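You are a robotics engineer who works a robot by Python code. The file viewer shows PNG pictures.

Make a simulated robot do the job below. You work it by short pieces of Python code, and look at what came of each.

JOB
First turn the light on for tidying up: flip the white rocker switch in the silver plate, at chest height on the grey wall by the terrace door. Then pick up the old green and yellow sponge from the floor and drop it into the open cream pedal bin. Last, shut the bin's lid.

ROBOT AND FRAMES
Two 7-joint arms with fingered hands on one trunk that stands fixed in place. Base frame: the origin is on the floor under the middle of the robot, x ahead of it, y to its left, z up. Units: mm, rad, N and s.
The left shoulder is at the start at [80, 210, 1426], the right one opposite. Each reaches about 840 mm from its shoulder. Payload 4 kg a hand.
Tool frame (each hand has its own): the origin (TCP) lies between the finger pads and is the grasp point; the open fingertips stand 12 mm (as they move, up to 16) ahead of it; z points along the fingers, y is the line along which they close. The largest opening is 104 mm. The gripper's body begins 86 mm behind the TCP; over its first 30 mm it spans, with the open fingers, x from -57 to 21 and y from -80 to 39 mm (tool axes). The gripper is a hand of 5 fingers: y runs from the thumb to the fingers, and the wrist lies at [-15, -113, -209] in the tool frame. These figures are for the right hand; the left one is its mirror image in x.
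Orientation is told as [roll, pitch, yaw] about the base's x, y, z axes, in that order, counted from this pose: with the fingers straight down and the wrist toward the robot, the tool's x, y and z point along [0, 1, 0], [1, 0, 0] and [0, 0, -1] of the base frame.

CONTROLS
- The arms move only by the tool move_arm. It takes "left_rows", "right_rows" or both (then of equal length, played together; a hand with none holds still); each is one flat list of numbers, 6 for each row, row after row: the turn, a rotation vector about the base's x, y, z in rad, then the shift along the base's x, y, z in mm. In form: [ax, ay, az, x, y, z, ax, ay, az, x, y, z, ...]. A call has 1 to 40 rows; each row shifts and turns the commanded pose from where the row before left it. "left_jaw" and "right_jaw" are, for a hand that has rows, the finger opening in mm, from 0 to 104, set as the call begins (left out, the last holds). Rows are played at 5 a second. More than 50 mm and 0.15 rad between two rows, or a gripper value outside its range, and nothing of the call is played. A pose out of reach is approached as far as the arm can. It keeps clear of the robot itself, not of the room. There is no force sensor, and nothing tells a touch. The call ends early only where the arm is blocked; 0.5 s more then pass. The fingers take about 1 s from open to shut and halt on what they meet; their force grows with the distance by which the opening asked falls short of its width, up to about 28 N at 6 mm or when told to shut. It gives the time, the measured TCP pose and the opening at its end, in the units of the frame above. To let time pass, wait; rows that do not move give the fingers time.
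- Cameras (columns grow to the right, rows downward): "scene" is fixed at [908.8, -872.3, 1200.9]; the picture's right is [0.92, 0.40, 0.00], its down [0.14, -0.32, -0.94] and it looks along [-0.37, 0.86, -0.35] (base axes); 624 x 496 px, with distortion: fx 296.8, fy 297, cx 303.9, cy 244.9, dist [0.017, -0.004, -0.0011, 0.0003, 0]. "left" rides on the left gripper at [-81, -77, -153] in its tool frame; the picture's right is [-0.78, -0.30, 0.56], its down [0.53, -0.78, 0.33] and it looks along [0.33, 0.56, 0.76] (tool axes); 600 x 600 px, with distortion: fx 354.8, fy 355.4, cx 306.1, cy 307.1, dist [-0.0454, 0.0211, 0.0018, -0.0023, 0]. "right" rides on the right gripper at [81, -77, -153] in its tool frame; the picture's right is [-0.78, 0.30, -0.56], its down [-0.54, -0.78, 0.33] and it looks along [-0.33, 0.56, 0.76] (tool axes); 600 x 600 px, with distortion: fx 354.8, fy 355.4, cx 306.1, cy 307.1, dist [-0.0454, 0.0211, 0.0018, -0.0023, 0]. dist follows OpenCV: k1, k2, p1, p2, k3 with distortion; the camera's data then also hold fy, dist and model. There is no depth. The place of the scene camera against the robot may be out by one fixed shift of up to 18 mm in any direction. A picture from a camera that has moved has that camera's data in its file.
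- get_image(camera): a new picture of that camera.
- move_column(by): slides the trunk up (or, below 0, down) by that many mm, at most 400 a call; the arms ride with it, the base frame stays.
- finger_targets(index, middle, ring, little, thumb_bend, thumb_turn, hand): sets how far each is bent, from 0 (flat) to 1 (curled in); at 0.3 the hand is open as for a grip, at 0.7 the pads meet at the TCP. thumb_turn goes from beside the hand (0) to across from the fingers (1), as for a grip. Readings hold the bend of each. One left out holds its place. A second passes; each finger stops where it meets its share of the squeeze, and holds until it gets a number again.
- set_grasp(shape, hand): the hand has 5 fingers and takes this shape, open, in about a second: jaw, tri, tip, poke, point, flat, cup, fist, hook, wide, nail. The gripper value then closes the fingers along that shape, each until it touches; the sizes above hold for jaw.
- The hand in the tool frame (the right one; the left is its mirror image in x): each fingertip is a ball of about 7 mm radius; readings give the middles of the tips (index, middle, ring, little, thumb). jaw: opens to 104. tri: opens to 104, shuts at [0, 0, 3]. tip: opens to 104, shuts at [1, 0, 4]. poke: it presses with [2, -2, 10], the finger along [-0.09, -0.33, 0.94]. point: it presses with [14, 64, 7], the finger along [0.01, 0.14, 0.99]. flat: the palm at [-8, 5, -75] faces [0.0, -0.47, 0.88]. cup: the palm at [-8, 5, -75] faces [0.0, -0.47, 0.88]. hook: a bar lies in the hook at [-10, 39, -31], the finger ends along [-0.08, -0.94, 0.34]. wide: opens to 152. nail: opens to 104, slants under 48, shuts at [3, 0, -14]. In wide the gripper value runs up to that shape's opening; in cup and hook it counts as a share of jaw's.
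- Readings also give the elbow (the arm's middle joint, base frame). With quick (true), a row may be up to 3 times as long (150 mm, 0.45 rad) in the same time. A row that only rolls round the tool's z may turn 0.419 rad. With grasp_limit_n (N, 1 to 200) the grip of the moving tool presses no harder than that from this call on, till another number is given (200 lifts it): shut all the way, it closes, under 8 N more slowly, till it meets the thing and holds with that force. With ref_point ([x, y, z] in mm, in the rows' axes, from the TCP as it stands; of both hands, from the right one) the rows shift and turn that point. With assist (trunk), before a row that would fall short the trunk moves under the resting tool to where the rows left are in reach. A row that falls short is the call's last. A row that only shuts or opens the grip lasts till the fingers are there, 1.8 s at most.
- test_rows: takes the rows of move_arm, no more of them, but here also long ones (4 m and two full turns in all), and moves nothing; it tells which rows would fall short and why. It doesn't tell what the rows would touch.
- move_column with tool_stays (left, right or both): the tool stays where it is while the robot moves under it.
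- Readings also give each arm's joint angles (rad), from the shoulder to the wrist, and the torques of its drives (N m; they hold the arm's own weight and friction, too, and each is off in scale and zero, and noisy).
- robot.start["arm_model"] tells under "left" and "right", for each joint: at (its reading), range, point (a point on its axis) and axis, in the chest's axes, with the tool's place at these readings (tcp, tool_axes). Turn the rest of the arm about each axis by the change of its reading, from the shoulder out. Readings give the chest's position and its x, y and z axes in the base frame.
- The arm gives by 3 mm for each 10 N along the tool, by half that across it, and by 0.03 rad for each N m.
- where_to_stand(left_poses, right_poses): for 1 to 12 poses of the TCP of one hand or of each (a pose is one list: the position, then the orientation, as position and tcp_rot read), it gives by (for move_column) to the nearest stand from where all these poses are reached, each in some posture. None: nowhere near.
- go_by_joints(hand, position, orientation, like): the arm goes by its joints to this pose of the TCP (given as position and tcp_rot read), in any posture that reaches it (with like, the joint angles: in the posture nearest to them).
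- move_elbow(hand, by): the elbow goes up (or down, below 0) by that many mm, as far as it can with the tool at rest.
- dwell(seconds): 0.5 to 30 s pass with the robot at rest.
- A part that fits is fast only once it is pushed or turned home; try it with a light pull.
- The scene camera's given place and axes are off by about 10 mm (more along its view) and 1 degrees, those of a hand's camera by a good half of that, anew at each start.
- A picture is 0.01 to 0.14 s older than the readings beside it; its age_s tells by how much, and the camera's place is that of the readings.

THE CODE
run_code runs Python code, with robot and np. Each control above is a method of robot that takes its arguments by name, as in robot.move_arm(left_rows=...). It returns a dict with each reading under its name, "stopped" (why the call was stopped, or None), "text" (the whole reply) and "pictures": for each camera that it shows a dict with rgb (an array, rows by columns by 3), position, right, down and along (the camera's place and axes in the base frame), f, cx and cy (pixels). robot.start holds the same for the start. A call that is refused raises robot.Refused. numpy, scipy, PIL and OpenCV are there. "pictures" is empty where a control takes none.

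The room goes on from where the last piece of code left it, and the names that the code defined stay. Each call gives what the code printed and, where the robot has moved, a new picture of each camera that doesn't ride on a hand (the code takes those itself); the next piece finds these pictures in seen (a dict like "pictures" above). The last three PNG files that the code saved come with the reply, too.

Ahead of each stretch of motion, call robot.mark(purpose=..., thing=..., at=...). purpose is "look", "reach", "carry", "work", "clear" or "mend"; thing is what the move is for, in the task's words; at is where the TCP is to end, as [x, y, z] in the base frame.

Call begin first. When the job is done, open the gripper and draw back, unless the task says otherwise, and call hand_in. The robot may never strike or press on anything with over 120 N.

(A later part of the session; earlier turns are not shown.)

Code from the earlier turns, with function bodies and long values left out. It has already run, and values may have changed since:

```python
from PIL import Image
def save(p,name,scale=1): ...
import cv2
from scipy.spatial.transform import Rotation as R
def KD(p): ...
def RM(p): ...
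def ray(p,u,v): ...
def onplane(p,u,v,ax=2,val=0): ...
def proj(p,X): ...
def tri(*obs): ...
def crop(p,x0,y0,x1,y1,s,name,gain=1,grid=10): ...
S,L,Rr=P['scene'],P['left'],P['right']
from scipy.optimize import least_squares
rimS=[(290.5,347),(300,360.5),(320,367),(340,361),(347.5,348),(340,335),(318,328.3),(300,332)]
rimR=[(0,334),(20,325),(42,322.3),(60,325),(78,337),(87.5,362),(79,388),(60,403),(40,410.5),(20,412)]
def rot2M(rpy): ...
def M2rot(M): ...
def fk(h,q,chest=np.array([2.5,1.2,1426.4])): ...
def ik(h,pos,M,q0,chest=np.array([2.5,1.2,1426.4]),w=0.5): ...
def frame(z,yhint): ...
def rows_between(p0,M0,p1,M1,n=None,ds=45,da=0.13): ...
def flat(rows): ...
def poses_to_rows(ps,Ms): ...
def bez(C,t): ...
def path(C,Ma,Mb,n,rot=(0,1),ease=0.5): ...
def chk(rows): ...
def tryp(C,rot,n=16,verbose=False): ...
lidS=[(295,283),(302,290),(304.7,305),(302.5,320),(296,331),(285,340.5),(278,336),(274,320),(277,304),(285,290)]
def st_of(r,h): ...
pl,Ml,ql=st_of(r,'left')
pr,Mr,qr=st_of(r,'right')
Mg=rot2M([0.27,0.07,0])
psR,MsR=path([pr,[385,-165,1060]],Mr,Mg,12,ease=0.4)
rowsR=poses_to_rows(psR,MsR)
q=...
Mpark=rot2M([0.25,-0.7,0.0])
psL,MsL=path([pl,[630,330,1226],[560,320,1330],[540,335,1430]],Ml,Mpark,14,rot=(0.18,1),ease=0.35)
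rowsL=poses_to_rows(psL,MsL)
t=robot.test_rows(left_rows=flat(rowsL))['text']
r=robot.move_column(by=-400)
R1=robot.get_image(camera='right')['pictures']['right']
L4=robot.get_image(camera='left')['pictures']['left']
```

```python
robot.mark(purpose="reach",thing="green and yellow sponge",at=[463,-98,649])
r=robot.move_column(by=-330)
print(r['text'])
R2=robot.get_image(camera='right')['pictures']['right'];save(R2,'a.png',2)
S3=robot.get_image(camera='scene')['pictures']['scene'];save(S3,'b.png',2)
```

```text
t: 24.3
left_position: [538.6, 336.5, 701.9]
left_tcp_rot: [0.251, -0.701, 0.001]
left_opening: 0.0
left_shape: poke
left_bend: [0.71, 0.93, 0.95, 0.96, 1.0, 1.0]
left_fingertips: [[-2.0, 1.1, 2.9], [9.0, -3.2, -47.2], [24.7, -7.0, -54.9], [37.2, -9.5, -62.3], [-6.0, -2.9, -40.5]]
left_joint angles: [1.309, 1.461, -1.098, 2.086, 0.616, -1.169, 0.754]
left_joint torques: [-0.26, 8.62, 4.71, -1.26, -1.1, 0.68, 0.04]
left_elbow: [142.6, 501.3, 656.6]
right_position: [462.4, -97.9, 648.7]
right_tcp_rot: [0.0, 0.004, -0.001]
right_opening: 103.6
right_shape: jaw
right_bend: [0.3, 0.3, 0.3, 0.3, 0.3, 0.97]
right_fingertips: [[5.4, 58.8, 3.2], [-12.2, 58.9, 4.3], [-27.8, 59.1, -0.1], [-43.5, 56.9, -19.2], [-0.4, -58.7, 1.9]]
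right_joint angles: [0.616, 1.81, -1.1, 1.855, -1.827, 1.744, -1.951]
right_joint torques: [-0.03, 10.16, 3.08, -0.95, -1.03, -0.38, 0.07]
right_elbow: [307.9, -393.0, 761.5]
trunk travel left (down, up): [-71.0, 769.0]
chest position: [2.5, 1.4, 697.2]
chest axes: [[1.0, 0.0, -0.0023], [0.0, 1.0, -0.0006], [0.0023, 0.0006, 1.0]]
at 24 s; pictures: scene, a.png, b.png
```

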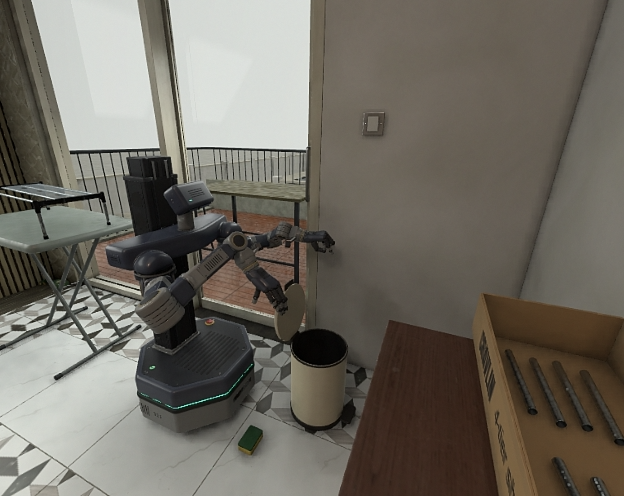

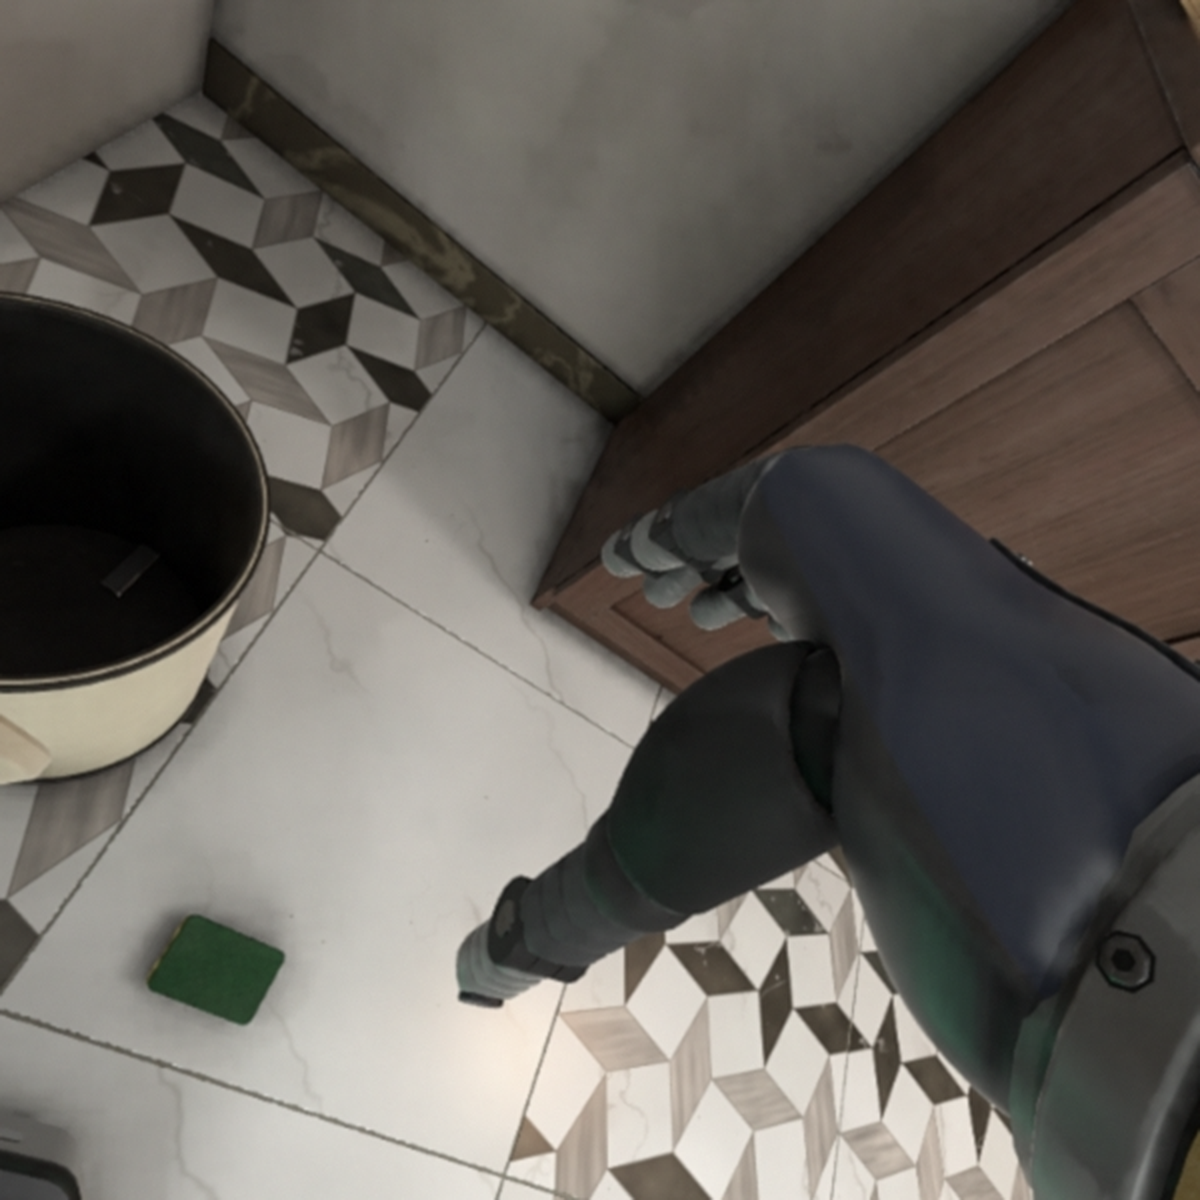

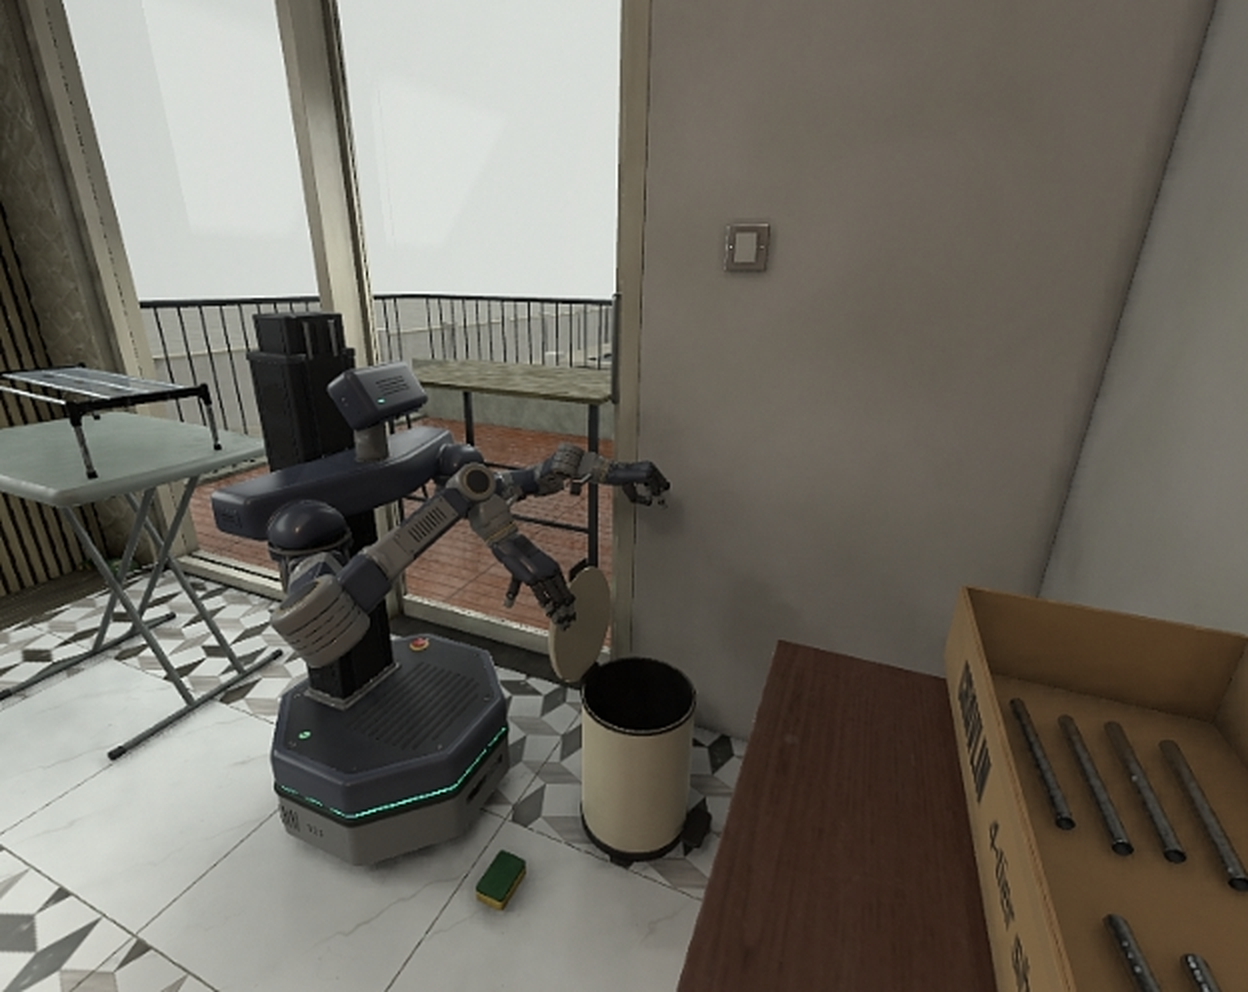

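```python
def rect(p,x0=200,x1=1300,y0=-650,y1=450,res=2,z=0):
    xs=np.arange(x0,x1,res);ys=np.arange(y0,y1,res)
    X,Y=np.meshgrid(xs,ys[::-1]);Pts=np.c_[X.ravel(),Y.ravel(),np.full(X.size,z)]
    uv=proj(p,Pts).reshape(*X.shape,2).astype(np.float32)
    return cv2.remap(p['rgb'],uv[...,0],uv[...,1],cv2.INTER_CUBIC)
ims=[rect(p) for p in (Rr,R1,R2,S,L)]
Image.fromarray(np.vstack([np.hstack(ims[:3]),np.hstack(ims[3:]+[ims[0]*0])])).save('a.png')
crop(R2,55,440,165,530,8,'b.png',1.3)
```

```text
at 24 s; pictures: a.png, b.png
```

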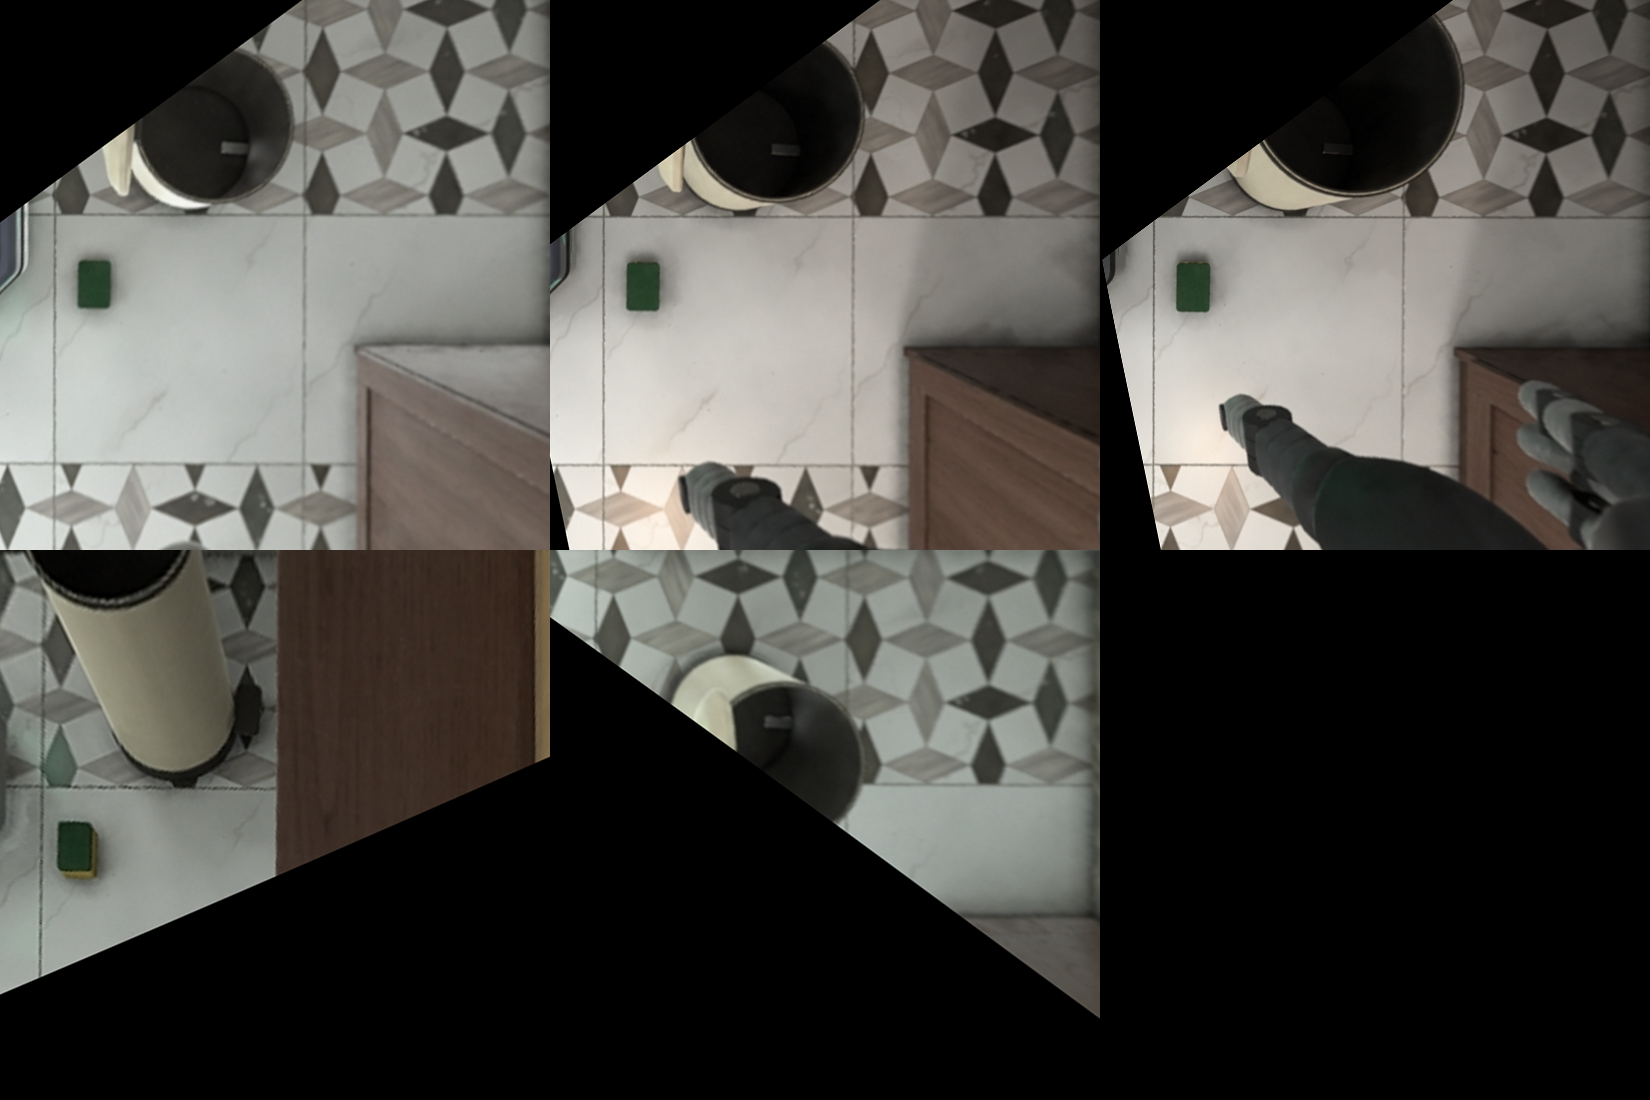

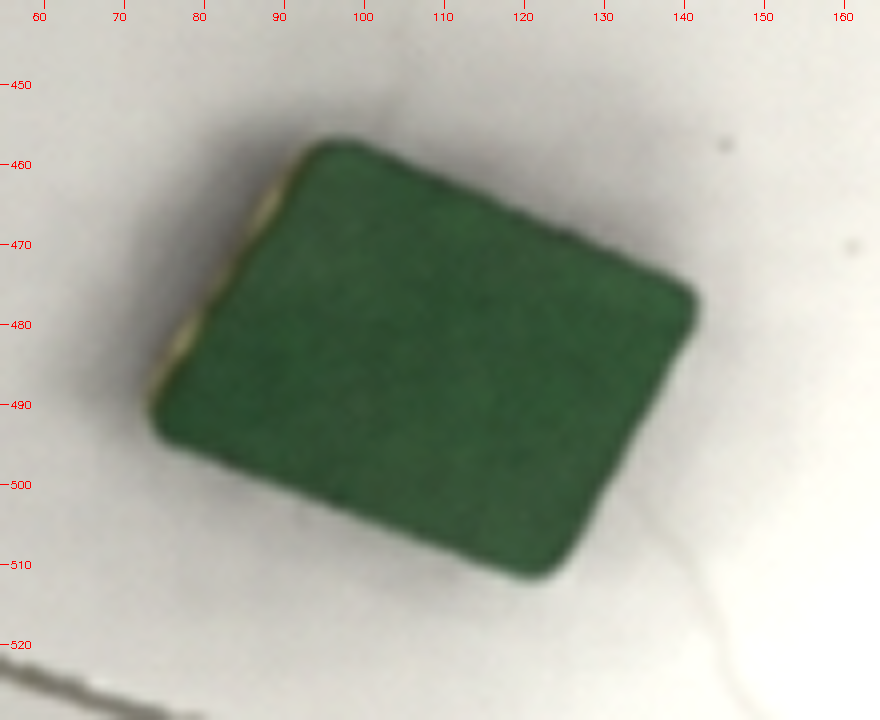

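```python
cs=np.array([onplane(R2,*uv,2,30) for uv in [(72.5,493),(94.5,455.3),(144,476),(123,513.8)]]);print(cs,cs.mean(0))
# correct the scene camera: floor joints (from right cam), switch corners
def adj(p,x):
    Q=R.from_rotvec(x[:3]).as_matrix();q=dict(p)
    for k in('right','down','along'): q[k]=Q@p[k]
    q['position']=np.array(p['position'])+x[3:6];return q
def rect2w(u,v): return np.array([200+2*u,448-2*v,0.])
pairs=[(np.array([307,14,0.]),(253,409)),(np.array([307,-320,0.]),proj(S,rect2w(40.5,405))[0]+0),
 ]
obs=[(np.array([307,14,0.]),(253,409)),(np.array([626,449,1215.]),(366.7,130.4)),(np.array([669,448,1215.]),(376.7,130.4)),(np.array([627,455,1269.]),(367.8,116.2)),
     (np.array([670,455,1269.]),(378.4,116))]
for c,uv in zip(cs,[(250.5,424.3),(262.5,429.5),(250.5,450.5),(237.5,444.5)]): obs.append((c,uv))
def f(x):
    q=adj(S,x);e=[(proj(q,X)[0]-uv)/0.7 for X,uv in obs]
    a=onplane(q,*proj(S,rect2w(270,238.5))[0]); b=onplane(q,*proj(S,rect2w(40.5,415))[0])
    return np.r_[np.ravel(e),(a[1]-13)/3,(b[0]-307)/3,x[:3]/0.017,x[3:]/14]
s=least_squares(f,np.zeros(6));print(s.x,s.fun.round(1));Sc=adj(S,s.x)
rimR2=[(0,146.5),(50,157),(100,185),(125,217),(134.5,250),(122,294),(90,323),(50,340),(0,345)]
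rimR1=[(0,265),(25,262),(70,273),(96,297),(104,325),(95,355),(65,378),(20,390)]
def f(c):
    e=[]
    for p,pts in [(Sc,rimS),(Rr,rimR),(R1,rimR1),(R2,rimR2)]:
        Q=np.array([onplane(p,u,v,2,c[3]) for u,v in pts]);e+=list(np.hypot(Q[:,0]-c[0],Q[:,1]-c[1])-c[2])
    return e
s=least_squares(f,[570,140,123,340]);print('rim',s.x,np.abs(s.fun).max());binc=s.x
print('lid edge',tri((Rr,41,431),(R1,37,418),(R2,25,379)))
print('tab',[onplane(Sc,*uv,1,binc[1]+dy) for uv,dy in [((285,285),-28),((292.5,278.5),28),((290,286),0)]])
# lid disc fit: centre (x,y,z), tilt, radius
def f(c):
    n=np.array([np.cos(c[3]),0,np.sin(c[3])]);C=np.array([c[0],binc[1],c[2]]);e=[]
    for u,v in lidS:
        o,d=ray(Sc,u,v);X=o+d*((C-o)@n)/(d@n);e.append(np.linalg.norm(X-C)-c[1])
    return e
s=least_squares(f,[420,125,470,0.1]);print('lid',s.x,np.abs(s.fun).max())
```

```text
[[ 355.148  -76.137   30.   ]
 [ 417.87   -74.363   30.   ]
 [ 417.414 -170.055   30.   ]
 [ 351.926 -168.249   30.   ]] [ 385.589 -122.201   30.   ]
[ 0.016 -0.018 -0.003 -3.339 22.372 -9.195] [-0.7 -0.  -0.9  0.1 -0.1  0.3  0.2 -0.2  0.4  0.  -0.1  0.2  1.3  0.3  0.4  0.2 -0.7 -1.4  0.4 -0.3  0.9 -1.  -0.2 -0.2  1.6 -0.7]
rim [571.875 148.284 123.073 345.542] 6.364907059417106
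lid edge (array([432.712,  34.95 , 430.411]), [3.2, 4.2, 1.0])
tab [array([420.709, 120.284, 616.791]), array([428.173, 176.284, 622.594]), array([430.033, 148.284, 600.848])]
lid [436.029 131.408 480.4     0.142] 18.183777318969803
at 24 s; pictures: none, as the robot has not moved
```

```python
pr,Mr,qr=st_of(r,'right')
Mg=rot2M([0.26,0.06,0])
G=np.array([385.5,-116,21.]);preG=G-Mg[:,2]*85
ps,Ms=path([pr,[440,-190,520],preG-Mg[:,2]*200,preG],Mr,Mg,16,rot=(0,0.7),ease=0.5)
rows=poses_to_rows(ps,Ms);chk(rows)
t=robot.test_rows(right_rows=flat(rows+rows_between(preG,Mg,G-[0,0,3],Mg)))['text'];print(t)
if t.startswith('every'):
    robot.mark(purpose="reach",thing="green and yellow sponge",at=list(map(float,preG)))
    r=robot.move_arm(right_rows=flat(rows),right_jaw=94)
    print(r['text'])
    R3=robot.get_image(camera='right')['pictures']['right'];save(R3,'a.png',2)
```

```text
n 16 max step 44.2 max turn 0.03
every row is in reach
right fingertips at the last pose, as now bent (base frame): [[443.0, -110.0, 14.0], [444.0, -127.0, 8.0], [444.0, -144.0, 8.0], [442.0, -163.0, 23.0], [326.0, -116.0, 20.0]]
t: 28.1
left_position: [538.2, 335.1, 700.0]
left_tcp_rot: [0.251, -0.701, 0.001]
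left_opening: 0.0
left_shape: poke
left_bend: [0.71, 0.93, 0.95, 0.96, 1.0, 1.0]
left_fingertips: [[-2.0, 1.1, 2.9], [9.0, -3.2, -47.2], [24.7, -7.0, -54.9], [37.2, -9.5, -62.3], [-6.0, -2.9, -40.5]]
left_joint angles: [1.307, 1.461, -1.101, 2.086, 0.614, -1.169, 0.754]
left_joint torques: [-0.02, 8.47, 4.81, -1.12, -1.02, 0.73, 0.03]
left_elbow: [142.6, 501.3, 656.6]
right_position: [390.2, -140.3, 101.5]
right_tcp_rot: [0.271, 0.062, 0.005]
right_opening: 95.3
right_shape: jaw
right_bend: [0.35, 0.34, 0.34, 0.34, 0.33, 0.98]
right_fingertips: [[5.6, 50.4, 5.1], [-11.3, 54.1, 3.7], [-28.5, 54.0, -0.3], [-42.8, 53.7, -16.5], [-0.8, -55.5, 2.8]]
right_joint angles: [1.841, 0.361, -2.325, 1.349, -2.866, 0.476, -2.649]
right_joint torques: [0.43, 1.63, 0.6, 7.3, -0.17, -0.79, 0.03]
right_elbow: [32.7, -323.2, 422.1]
right joints allow a turn about the tool's z of: [0.0, -0.698]
trunk travel left (down, up): [-71.0, 769.0]
chest position: [1.1, 0.7, 696.4]
chest axes: [[1.0, 0.0, -0.0016], [0.0, 1.0, -0.0006], [0.0016, 0.0006, 1.0]]
at 28 s; pictures: scene, a.png
```

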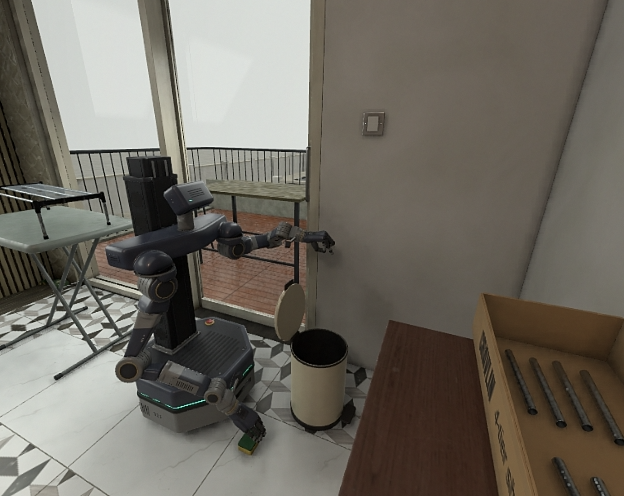

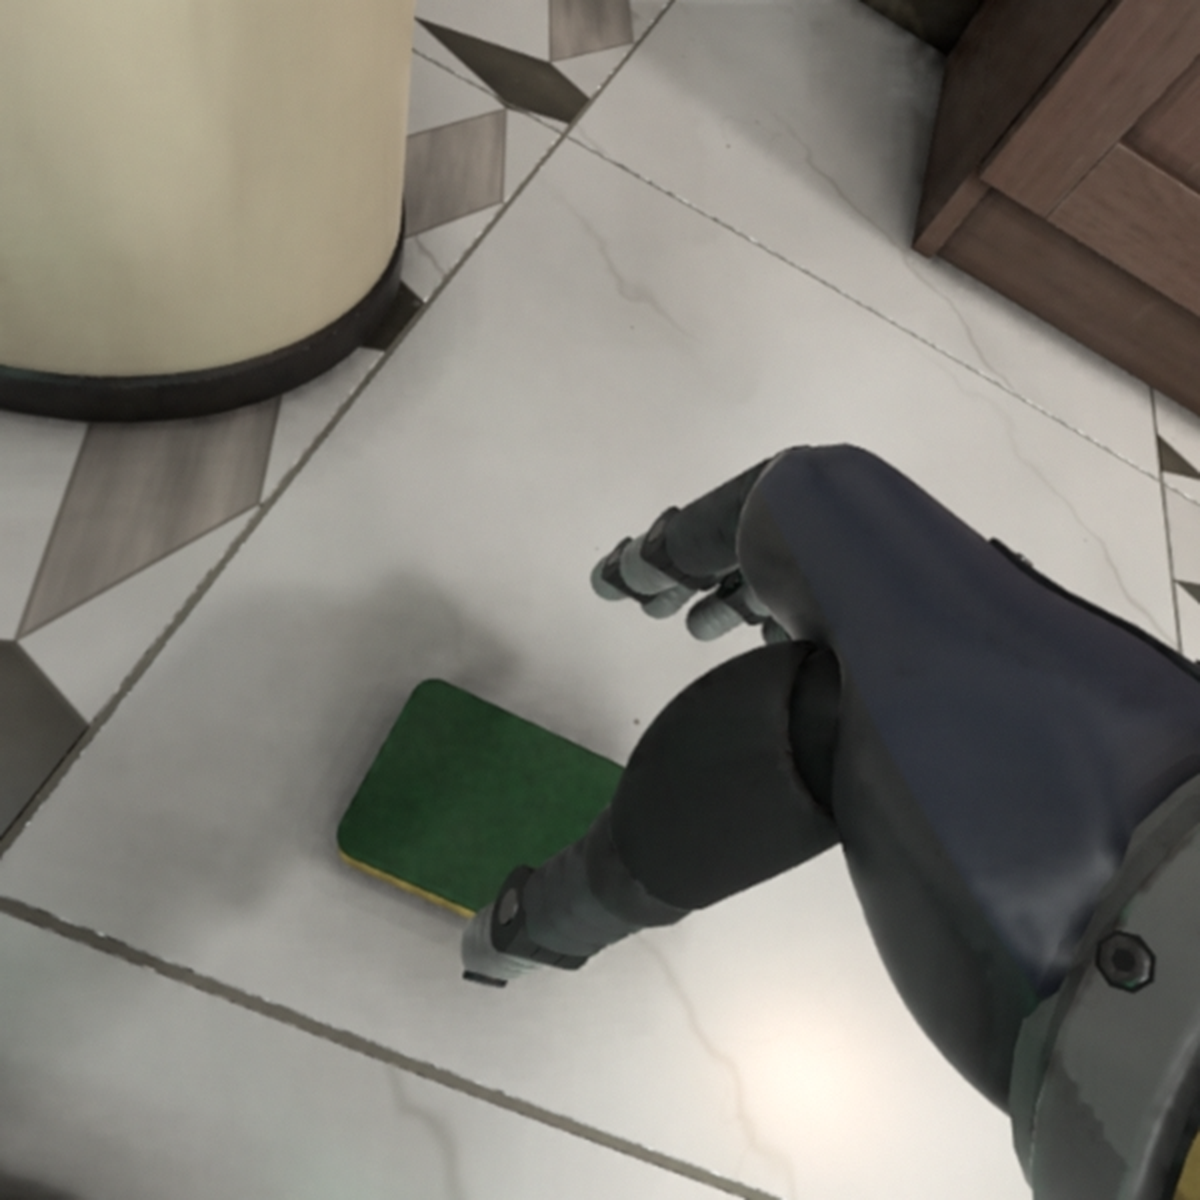

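```python
for z in (25,30,35):
    print(z,[onplane(R3,u/2,v/2,2,z).round(1) for u,v in [(333,843),(427,672),(625,767),(475,908)]])
print(tri((R3,427/2,672/2),(R2,94.5,455.3)),tri((R3,333/2,843/2),(R2,72.5,493)))
print('joint',onplane(R3,568/2,135/2),onplane(R2,160.5,276))
print('bin foot',[onplane(R3,u/2,v/2).round() for u,v in [(0,410),(130,422),(290,390),(360,345)]])
pr,Mr,qr=st_of(r,'right')
ft=np.array(r['right_fingertips'])
print((ft@Mr.T+G).round(1))
ch=np.array(r['chest position'])
def sim(ps,Ms,q,h='right'):
    for p,M in zip(ps,Ms):
        q,e=ik(h,p,M,q,ch);_,_,pts=fk(h,q,ch)
        print(p.round(),round(e,1),q.round(2),'el',pts[3].round(),'wr',pts[5].round(),'cam',(p+M@[81,-77,-153]).round())
    return q
for rpy in ([0.45,0,0.9],[0.3,0,1.2],[0.6,-0.1,0.5],[0.75,0,0.2]):
    Md=rot2M(rpy);D=np.array([580,135,400.])
    ps,Ms=path([G,[420,-150,330],[560,-110,500],D],Mg,Md,18,rot=(0.15,0.9))
    rows=rows_between(pr,Mr,G,Mg)+poses_to_rows(ps,Ms)
    print(rpy,robot.test_rows(right_rows=flat(rows))['text'].split('\n')[0])
    sim(ps[-1:],Ms[-1:],np.array([0.8,0.8,-1.5,1.0,-2,1,-2]))
```

```text
25 [array([352.7, -80. ,  25. ]), array([417.8, -80.9,  25. ]), array([ 416.1, -162. ,   25. ]), array([ 351.3, -130. ,   25. ])]
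30 [array([352.2, -80.5,  30. ]), array([415.9, -81.3,  30. ]), array([ 414.3, -160.8,   30. ]), array([ 350.7, -129.5,   30. ])]
35 [array([351.6, -80.9,  35. ]), array([414.1, -81.7,  35. ]), array([ 412.4, -159.6,   35. ]), array([ 350.2, -128.9,   35. ])]
(array([419.568, -77.769,  16.716]), [2.7, 2.7]) (array([354.419, -78.153,   6.762]), [0.3, 0.3])
joint [810.692   8.24    0.   ] [805.924  10.511   0.   ]
bin foot [array([452., 116.,   0.]), array([472.,  76.,   0.]), array([521.,  35.,   0.]), array([564.,  24.,   0.])]
[[ 435.6 -109.    14.5]
 [ 439.1 -125.6   11.1]
 [ 439.1 -143.3   10.3]
 [ 439.6 -161.4   22.1]
 [ 329.9 -116.3   21.5]]
[0.45, 0, 0.9] right hand would fall short: row 1, 14, 15, 16, 17 (row 1: joint 1, 5 at its end (1 is at the shoulder); short by 21.0 mm and 0.017 rad; another posture of the arm reaches the last pose; with assist the robot looks for a place from which the rows are in reach)
[580. 135. 400.] 53.6 [ 0.08  1.29 -1.46  0.99 -1.57  0.82 -3.  ] el [ 364. -253.  610.] wr [534.  -6. 597.] cam [527.  79. 573.]
[0.3, 0, 1.2] right hand would fall short: row 1, 12, 13, 14, 15, 16, 17 (row 1: joint 1, 5 at its end (1 is at the shoulder); short by 21.0 mm and 0.017 rad; another posture of the arm reaches the last pose; with assist the robot looks for a place from which the rows are in reach)
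[580. 135. 400.] 102.3 [ 0.07  1.44 -1.7   1.13 -1.57  0.72 -3.  ] el [ 374. -251.  659.] wr [496.  19. 609.] cam [522.  75. 570.]
[0.6, -0.1, 0.5] right hand would fall short: row 1 (row 1: joint 1, 5 at its end (1 is at the shoulder); short by 21.0 mm and 0.017 rad; another posture of the arm reaches the last pose; with assist the robot looks for a place from which the rows are in reach)
[580. 135. 400.] 0.0 [ 0.15  1.07 -1.27  1.03 -1.77  0.67 -2.85] el [ 333. -269.  548.] wr [529. -42. 552.] cam [507.  73. 563.]
[0.75, 0, 0.2] right hand would fall short: row 1 (row 1: joint 1, 5 at its end (1 is at the shoulder); short by 21.0 mm and 0.017 rad; another posture of the arm reaches the last pose; with assist the robot looks for a place from which the rows are in reach)
[580. 135. 400.] 0.0 [ 0.21  1.05 -1.37  1.16 -2.08  0.59 -2.2 ] el [ 327. -284.  543.] wr [499. -38. 543.] cam [513.  76. 567.]
at 28 s; pictures: scene
```

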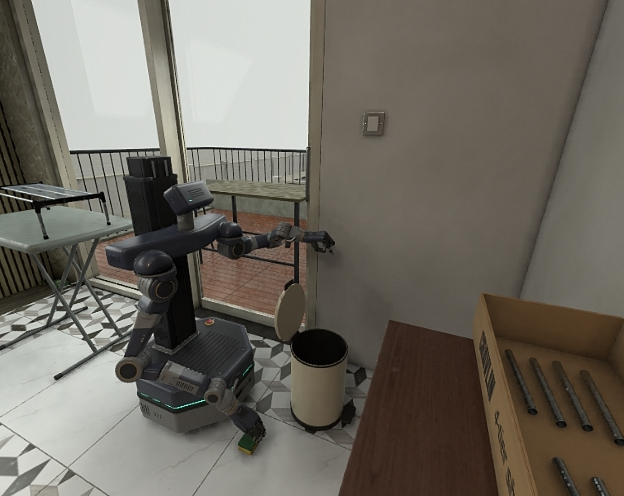

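```python
G=np.array([385.,-119,20.])
for rpy in ([0.26,0.06,0],[0.26,0.03,0],[0.3,0.0,0],[0.26,0.06,-0.06],[0.26,0.06,0.06],[0.22,0.08,0],[0.32,0.05,0]):
    M=rot2M(rpy)
    rows=rows_between(pr,Mr,G,M,n=5)
    print(rpy,robot.test_rows(right_rows=flat(rows))['text'].split('\n')[0])
ps,Ms=path([pr,G],Mr,Mg,5,ease=0);sim(ps,Ms,qr)
```

```text
[0.26, 0.06, 0] right hand would fall short: row 3 (row 3: joint 1, 5 at its end (1 is at the shoulder); short by 17.0 mm and 0.017 rad; another posture of the arm reaches the last pose; with assist the robot looks for a place from which the rows are in reach)
[0.26, 0.03, 0] right hand would fall short: row 2 (row 2: joint 1, 5 at its end (1 is at the shoulder); short by 17.0 mm and 0.017 rad; another posture of the arm reaches the last pose; with assist the robot looks for a place from which the rows are in reach)
[0.3, 0.0, 0] right hand would fall short: row 5 (row 5: the arm would meet the robot's body; short by 3.0 mm and 0.0 rad; the last pose is in reach with the trunk moved by -50.0 mm; with assist the robot looks for a place from which the rows are in reach)
[0.26, 0.06, -0.06] right hand would fall short: row 1, 4 (row 1: joint 1, 5 at its end (1 is at the shoulder); short by 9.0 mm and 0.017 rad; another posture of the arm reaches the last pose; with assist the robot looks for a place from which the rows are in reach)
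[0.26, 0.06, 0.06] every row is in reach
[0.22, 0.08, 0] right hand would fall short: row 1 (row 1: joint 1, 5 at its end (1 is at the shoulder); short by 9.0 mm and 0.017 rad; the last pose is in reach with the trunk moved by 50.0 mm; with assist the robot looks for a place from which the rows are in reach)
[0.32, 0.05, 0] every row is in reach
[ 390. -140.  102.] 0.0 [ 1.84  0.36 -2.32  1.35 -2.86  0.48 -2.66] el [  34. -320.  420.] wr [ 290. -211.  306.] cam [ 324. -104.  275.]
[ 389. -136.   85.] 0.3 [ 1.87  0.31 -2.32  1.28 -2.86  0.44 -2.71] el [  34. -307.  415.] wr [ 289. -207.  289.] cam [323. -99. 259.]
[ 388. -132.   69.] 0.8 [ 1.87  0.27 -2.31  1.2  -2.86  0.4  -2.74] el [  38. -296.  411.] wr [ 288. -202.  273.] cam [321. -94. 242.]
[ 387. -128.   53.] 0.6 [ 1.87  0.23 -2.3   1.12 -2.86  0.35 -2.78] el [  41. -284.  407.] wr [ 286. -197.  257.] cam [320. -89. 226.]
[ 386. -123.   36.] 0.0 [ 1.85  0.19 -2.26  1.04 -2.86  0.3  -2.82] el [  45. -273.  404.] wr [ 285. -192.  241.] cam [319. -85. 209.]
[ 385. -119.   20.] 0.0 [ 1.79  0.14 -2.18  0.95 -2.83  0.25 -2.9 ] el [  51. -260.  401.] wr [ 284. -187.  225.] cam [318. -80. 193.]
at 28 s; pictures: scene
```

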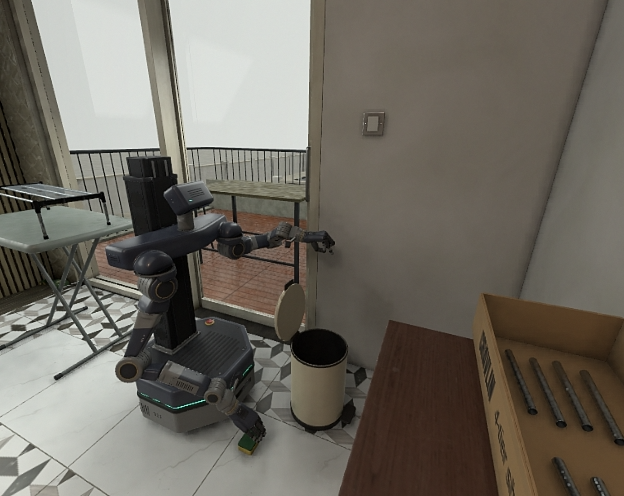

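```python
b=onplane(Sc,250,455);o,d=ray(Sc,250.5,450);print('height',b,o+d*(b[1]-o[1])/d[1])
Mg=rot2M([0.31,0.045,0.02]);G=np.array([385.,-118,21.])
print((ft@Mg.T+G).round(1))
rows=rows_between(pr,Mr,G,Mg,n=5)
t=robot.test_rows(right_rows=flat(rows))['text'];print(t)
if t.startswith('every'):
    robot.mark(purpose="reach",thing="green and yellow sponge",at=list(map(float,G)))
    r=robot.move_arm(right_rows=flat(rows))
    print(r['text'])
    R4=robot.get_image(camera='right')['pictures']['right'];save(R4,'a.png',2)
```

```text
height [ 411.364 -168.535    0.   ] [ 415.004 -168.535   30.01 ]
[[ 435.1 -110.1   15.6]
 [ 438.9 -126.6   11.6]
 [ 439.1 -144.2   10.2]
 [ 439.7 -162.7   21.2]
 [ 329.4 -119.    20.6]]
every row is in reach
right fingertips at the last pose, as now bent (base frame): [[435.0, -108.0, 18.0], [439.0, -125.0, 14.0], [439.0, -142.0, 13.0], [440.0, -162.0, 24.0], [330.0, -116.0, 22.0]]
t: 30.2
left_position: [538.2, 335.3, 699.9]
left_tcp_rot: [0.25, -0.701, 0.001]
left_opening: 0.0
left_shape: poke
left_bend: [0.71, 0.93, 0.95, 0.96, 1.0, 1.0]
left_fingertips: [[-2.0, 1.1, 2.9], [9.0, -3.2, -47.2], [24.7, -7.0, -54.9], [37.2, -9.5, -62.3], [-6.0, -2.9, -40.5]]
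left_joint angles: [1.309, 1.459, -1.101, 2.086, 0.614, -1.169, 0.754]
left_joint torques: [-0.12, 8.84, 4.69, -1.15, -1.03, 0.7, 0.03]
left_elbow: [142.6, 501.3, 656.6]
right_position: [385.9, -116.6, 22.2]
right_tcp_rot: [0.298, 0.039, 0.015]
right_opening: 95.3
right_shape: jaw
right_bend: [0.35, 0.34, 0.34, 0.34, 0.33, 0.98]
right_fingertips: [[5.6, 50.4, 5.1], [-11.3, 54.1, 3.7], [-28.5, 54.0, -0.3], [-42.8, 53.7, -16.5], [-0.8, -55.5, 2.8]]
right_joint angles: [1.566, 0.234, -2.128, 0.956, -2.847, 0.18, -2.681]
right_joint torques: [0.11, 2.0, 0.34, 6.19, -0.11, -0.76, 0.07]
right_elbow: [63.5, -290.2, 407.2]
right joints allow a turn about the tool's z of: [0.0, -1.396]
trunk travel left (down, up): [-71.0, 769.0]
chest position: [1.2, 0.8, 696.6]
chest axes: [[1.0, 0.0, -0.0017], [0.0, 1.0, -0.0007], [0.0017, 0.0007, 1.0]]
at 30 s; pictures: scene, a.png
```

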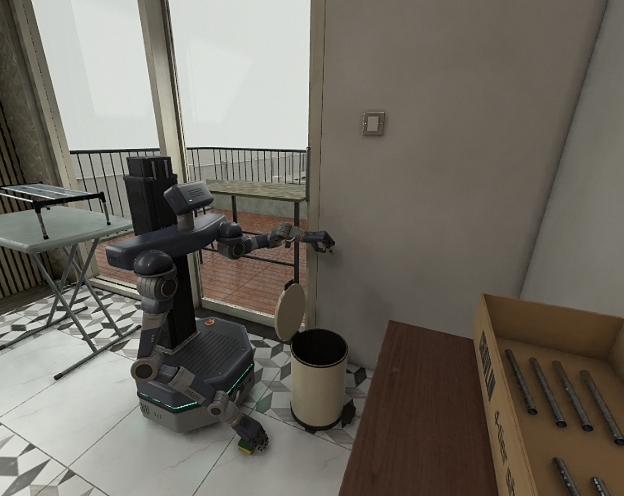

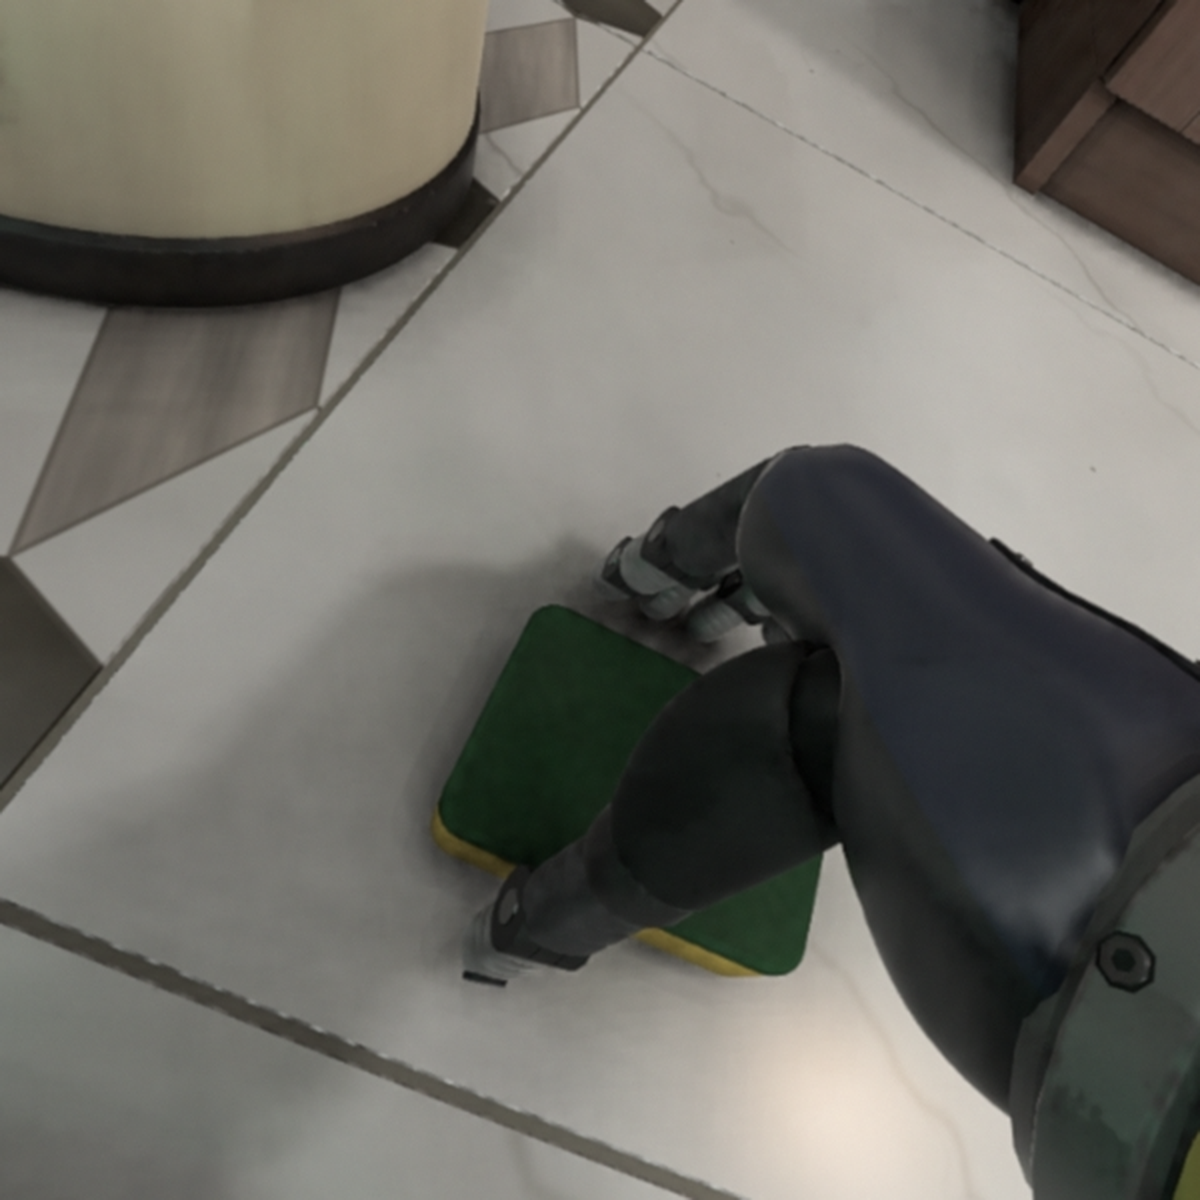

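```python
robot.mark(purpose="reach",thing="green and yellow sponge",at=[385,-118,19])
r=robot.move_arm(right_rows=[0,0,0,-0.5,-1,-2]+[0]*6*4,right_jaw=0,grasp_limit_n=12)
print({k:r[k] for k in r if k.startswith('right') or k=='stopped'})
R5=robot.get_image(camera='right')['pictures']['right'];save(R5,'a.png',2)
```

```text
{'stopped': None, 'right_position': [384.6, -117.7, 20.6], 'right_tcp_rot': [0.298, 0.039, 0.015], 'right_opening': 72.1, 'right_shape': 'jaw', 'right_bend': [0.33, 0.48, 0.49, 0.49, 0.45, 0.99], 'right_fingertips': [[6.4, 52.7, 4.4], [-11.0, 35.5, 4.2], [-27.5, 34.8, 0.2], [-42.8, 36.7, -12.7], [-0.6, -40.5, 3.6]], 'right_joint angles': [1.539, 0.236, -2.108, 0.941, -2.836, 0.169, -2.684], 'right_joint torques': [-0.16, 1.41, 0.72, 6.11, -0.01, -0.83, 0.04], 'right_elbow': [66.4, -291.2, 408.0], "right joints allow a turn about the tool's z of": [0.0, -1.396]}
at 32 s; pictures: scene, a.png
```

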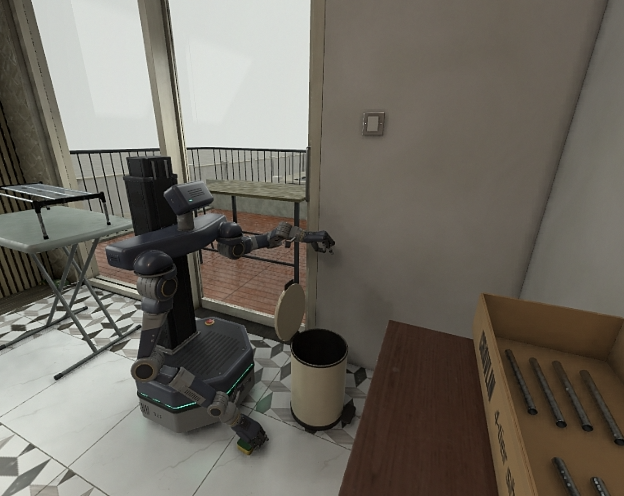

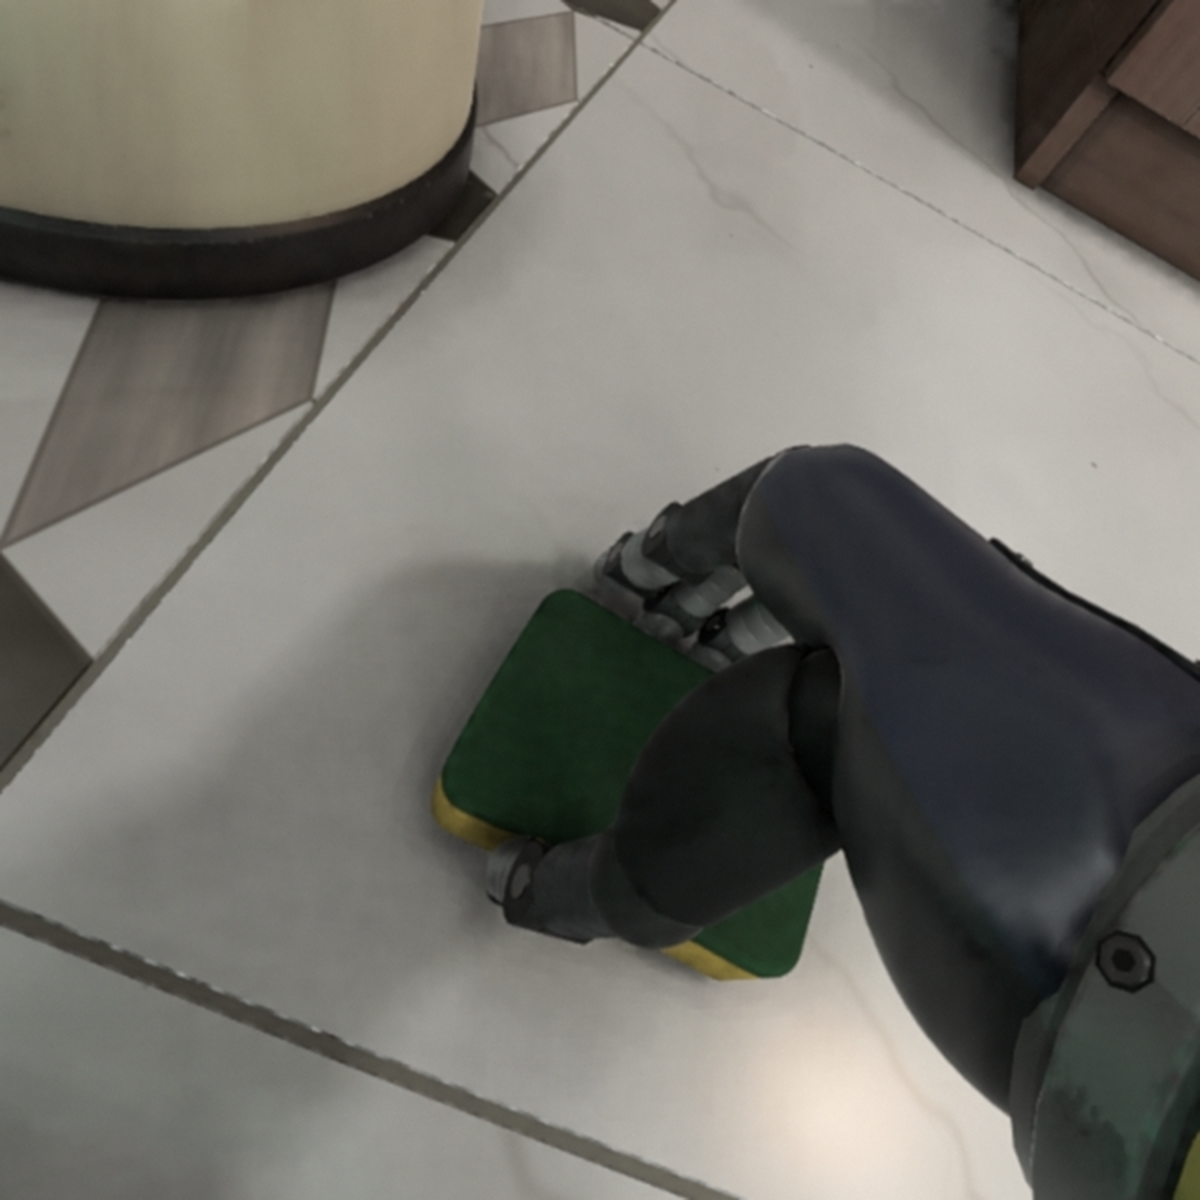

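```python
pr,Mr,qr=st_of(r,'right')
Md=rot2M([0.65,-0.05,0.35]);D=np.array([585,140,395.])
ps,Ms=path([pr,[410,-190,250],[570,-200,520],[590,10,480],D],Mr,Md,22,rot=(0.03,0.8),ease=0.6)
rowsC=poses_to_rows(ps,Ms);chk(rowsC)
sim(ps,Ms,qr)
t=robot.test_rows(right_rows=flat(rowsC))['text'];print(t)
if t.startswith('every'):
    robot.mark(purpose="carry",thing="green and yellow sponge",at=list(map(float,D)))
    r=robot.move_arm(right_rows=flat(rowsC[:5]))
    print({k:r[k] for k in r if k.startswith('right') or k=='stopped'})
    R6=robot.get_image(camera='right')['pictures']['right'];save(R6,'a.png',2)
```

```text
n 22 max step 42.2 max turn 0.038
[ 385. -118.   21.] 0.0 [ 1.54  0.24 -2.11  0.94 -2.84  0.17 -2.68] el [  65. -291.  407.] wr [ 280. -195.  220.] cam [314. -86. 194.]
[ 386. -122.   35.] 0.0 [ 1.61  0.27 -2.18  1.02 -2.85  0.22 -2.65] el [  59. -300.  410.] wr [ 282. -200.  235.] cam [316. -91. 208.]
[ 389. -128.   55.] 0.0 [ 1.62  0.33 -2.22  1.11 -2.81  0.27 -2.64] el [  57. -318.  416.] wr [ 285. -208.  254.] cam [318. -99. 228.]
[ 394. -134.   78.] 0.0 [ 1.6   0.4  -2.23  1.21 -2.74  0.31 -2.63] el [  59. -339.  425.] wr [ 291. -219.  276.] cam [ 322. -109.  252.]
[ 400. -141.  106.] 0.0 [ 1.57  0.49 -2.22  1.31 -2.66  0.36 -2.63] el [  64. -362.  437.] wr [ 298. -231.  302.] cam [ 328. -120.  280.]
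[ 408. -147.  136.] 0.0 [ 1.52  0.58 -2.19  1.4  -2.57  0.4  -2.63] el [  71. -384.  451.] wr [ 308. -243.  330.] cam [ 335. -131.  310.]
[ 418. -152.  169.] 0.0 [ 1.47  0.67 -2.15  1.48 -2.46  0.44 -2.65] el [  82. -405.  467.] wr [ 319. -255.  361.] cam [ 344. -142.  344.]
[ 429. -156.  205.] 0.0 [ 1.42  0.76 -2.1   1.55 -2.33  0.48 -2.66] el [  95. -425.  486.] wr [ 333. -266.  393.] cam [ 356. -152.  379.]
[ 443. -158.  242.] 0.0 [ 1.36  0.85 -2.03  1.61 -2.2   0.53 -2.69] el [ 110. -440.  504.] wr [ 349. -276.  427.] cam [ 369. -161.  416.]
[ 459. -158.  279.] 0.0 [ 1.3   0.93 -1.94  1.64 -2.07  0.58 -2.72] el [ 126. -451.  522.] wr [ 368. -282.  461.] cam [ 384. -167.  453.]
[ 476. -154.  317.] 0.0 [ 1.23  1.   -1.85  1.66 -1.94  0.63 -2.75] el [ 145. -457.  538.] wr [ 388. -285.  495.] cam [ 402. -169.  491.]
[ 495. -145.  354.] 0.0 [ 1.16  1.06 -1.75  1.65 -1.83  0.69 -2.76] el [ 167. -459.  552.] wr [ 410. -283.  528.] cam [ 421. -167.  527.]
[ 514. -129.  388.] 0.0 [ 1.06  1.11 -1.65  1.62 -1.75  0.73 -2.75] el [ 193. -456.  565.] wr [ 433. -275.  558.] cam [ 441. -158.  560.]
[ 534. -106.  417.] 0.0 [ 0.96  1.16 -1.58  1.57 -1.69  0.76 -2.74] el [ 221. -447.  576.] wr [ 455. -259.  583.] cam [ 460. -142.  588.]
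[551. -76. 438.] 0.0 [ 0.84  1.19 -1.52  1.51 -1.65  0.77 -2.72] el [ 250. -431.  585.] wr [ 477. -235.  599.] cam [ 479. -118.  607.]
[565. -41. 448.] 0.0 [ 0.72  1.21 -1.49  1.44 -1.64  0.75 -2.7 ] el [ 275. -411.  589.] wr [ 494. -205.  605.] cam [493. -89. 617.]
[575.  -5. 449.] 0.0 [ 0.61  1.21 -1.47  1.37 -1.63  0.72 -2.69] el [ 296. -388.  588.] wr [ 507. -175.  602.] cam [504. -58. 616.]
[580.  29. 444.] 0.0 [ 0.51  1.21 -1.47  1.31 -1.66  0.68 -2.65] el [ 313. -365.  588.] wr [ 514. -142.  595.] cam [510. -26. 611.]
[584.  60. 435.] 0.0 [ 0.42  1.2  -1.48  1.25 -1.7   0.64 -2.59] el [ 326. -343.  588.] wr [ 517. -112.  587.] cam [513.   4. 602.]
[585.  87. 424.] 0.0 [ 0.34  1.2  -1.48  1.2  -1.74  0.61 -2.55] el [ 335. -323.  586.] wr [519. -85. 576.] cam [515.  31. 591.]
[586. 109. 413.] 0.0 [ 0.27  1.19 -1.49  1.14 -1.76  0.58 -2.52] el [ 341. -304.  583.] wr [519. -63. 565.] cam [515.  53. 580.]
[585. 127. 403.] 0.0 [ 0.21  1.18 -1.49  1.09 -1.78  0.55 -2.5 ] el [ 345. -289.  580.] wr [519. -45. 555.] cam [515.  71. 570.]
[585. 140. 395.] 0.0 [ 0.17  1.17 -1.49  1.06 -1.79  0.53 -2.49] el [ 347. -276.  578.] wr [519. -32. 547.] cam [514.  84. 562.]
every row is in reach
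right fingertips at the last pose, as now bent (base frame): [[620.0, 161.0, 397.0], [593.0, 138.0, 384.0], [611.0, 126.0, 379.0], [620.0, 109.0, 380.0], [553.0, 133.0, 393.0]]
{'stopped': None, 'right_position': [408.5, -148.5, 135.3], 'right_tcp_rot': [0.363, 0.029, 0.077], 'right_opening': 23.2, 'right_shape': 'jaw', 'right_bend': [0.52, 0.67, 0.68, 0.7, 0.57, 0.98], 'right_fingertips': [[5.2, 30.2, 4.9], [-11.9, 7.5, 7.6], [-26.9, 9.1, 1.1], [-42.4, 9.2, -11.3], [4.1, -24.0, 3.0]], 'right_joint angles': [1.55, 0.567, -2.201, 1.407, -2.562, 0.401, -2.658], 'right_joint torques': [0.16, 4.7, 1.91, 6.4, 0.01, -0.87, 0.04], 'right_elbow': [64.6, -383.8, 449.4], "right joints allow a turn about the tool's z of": [0.175, -0.349]}
at 37 s; pictures: scene, a.png
```

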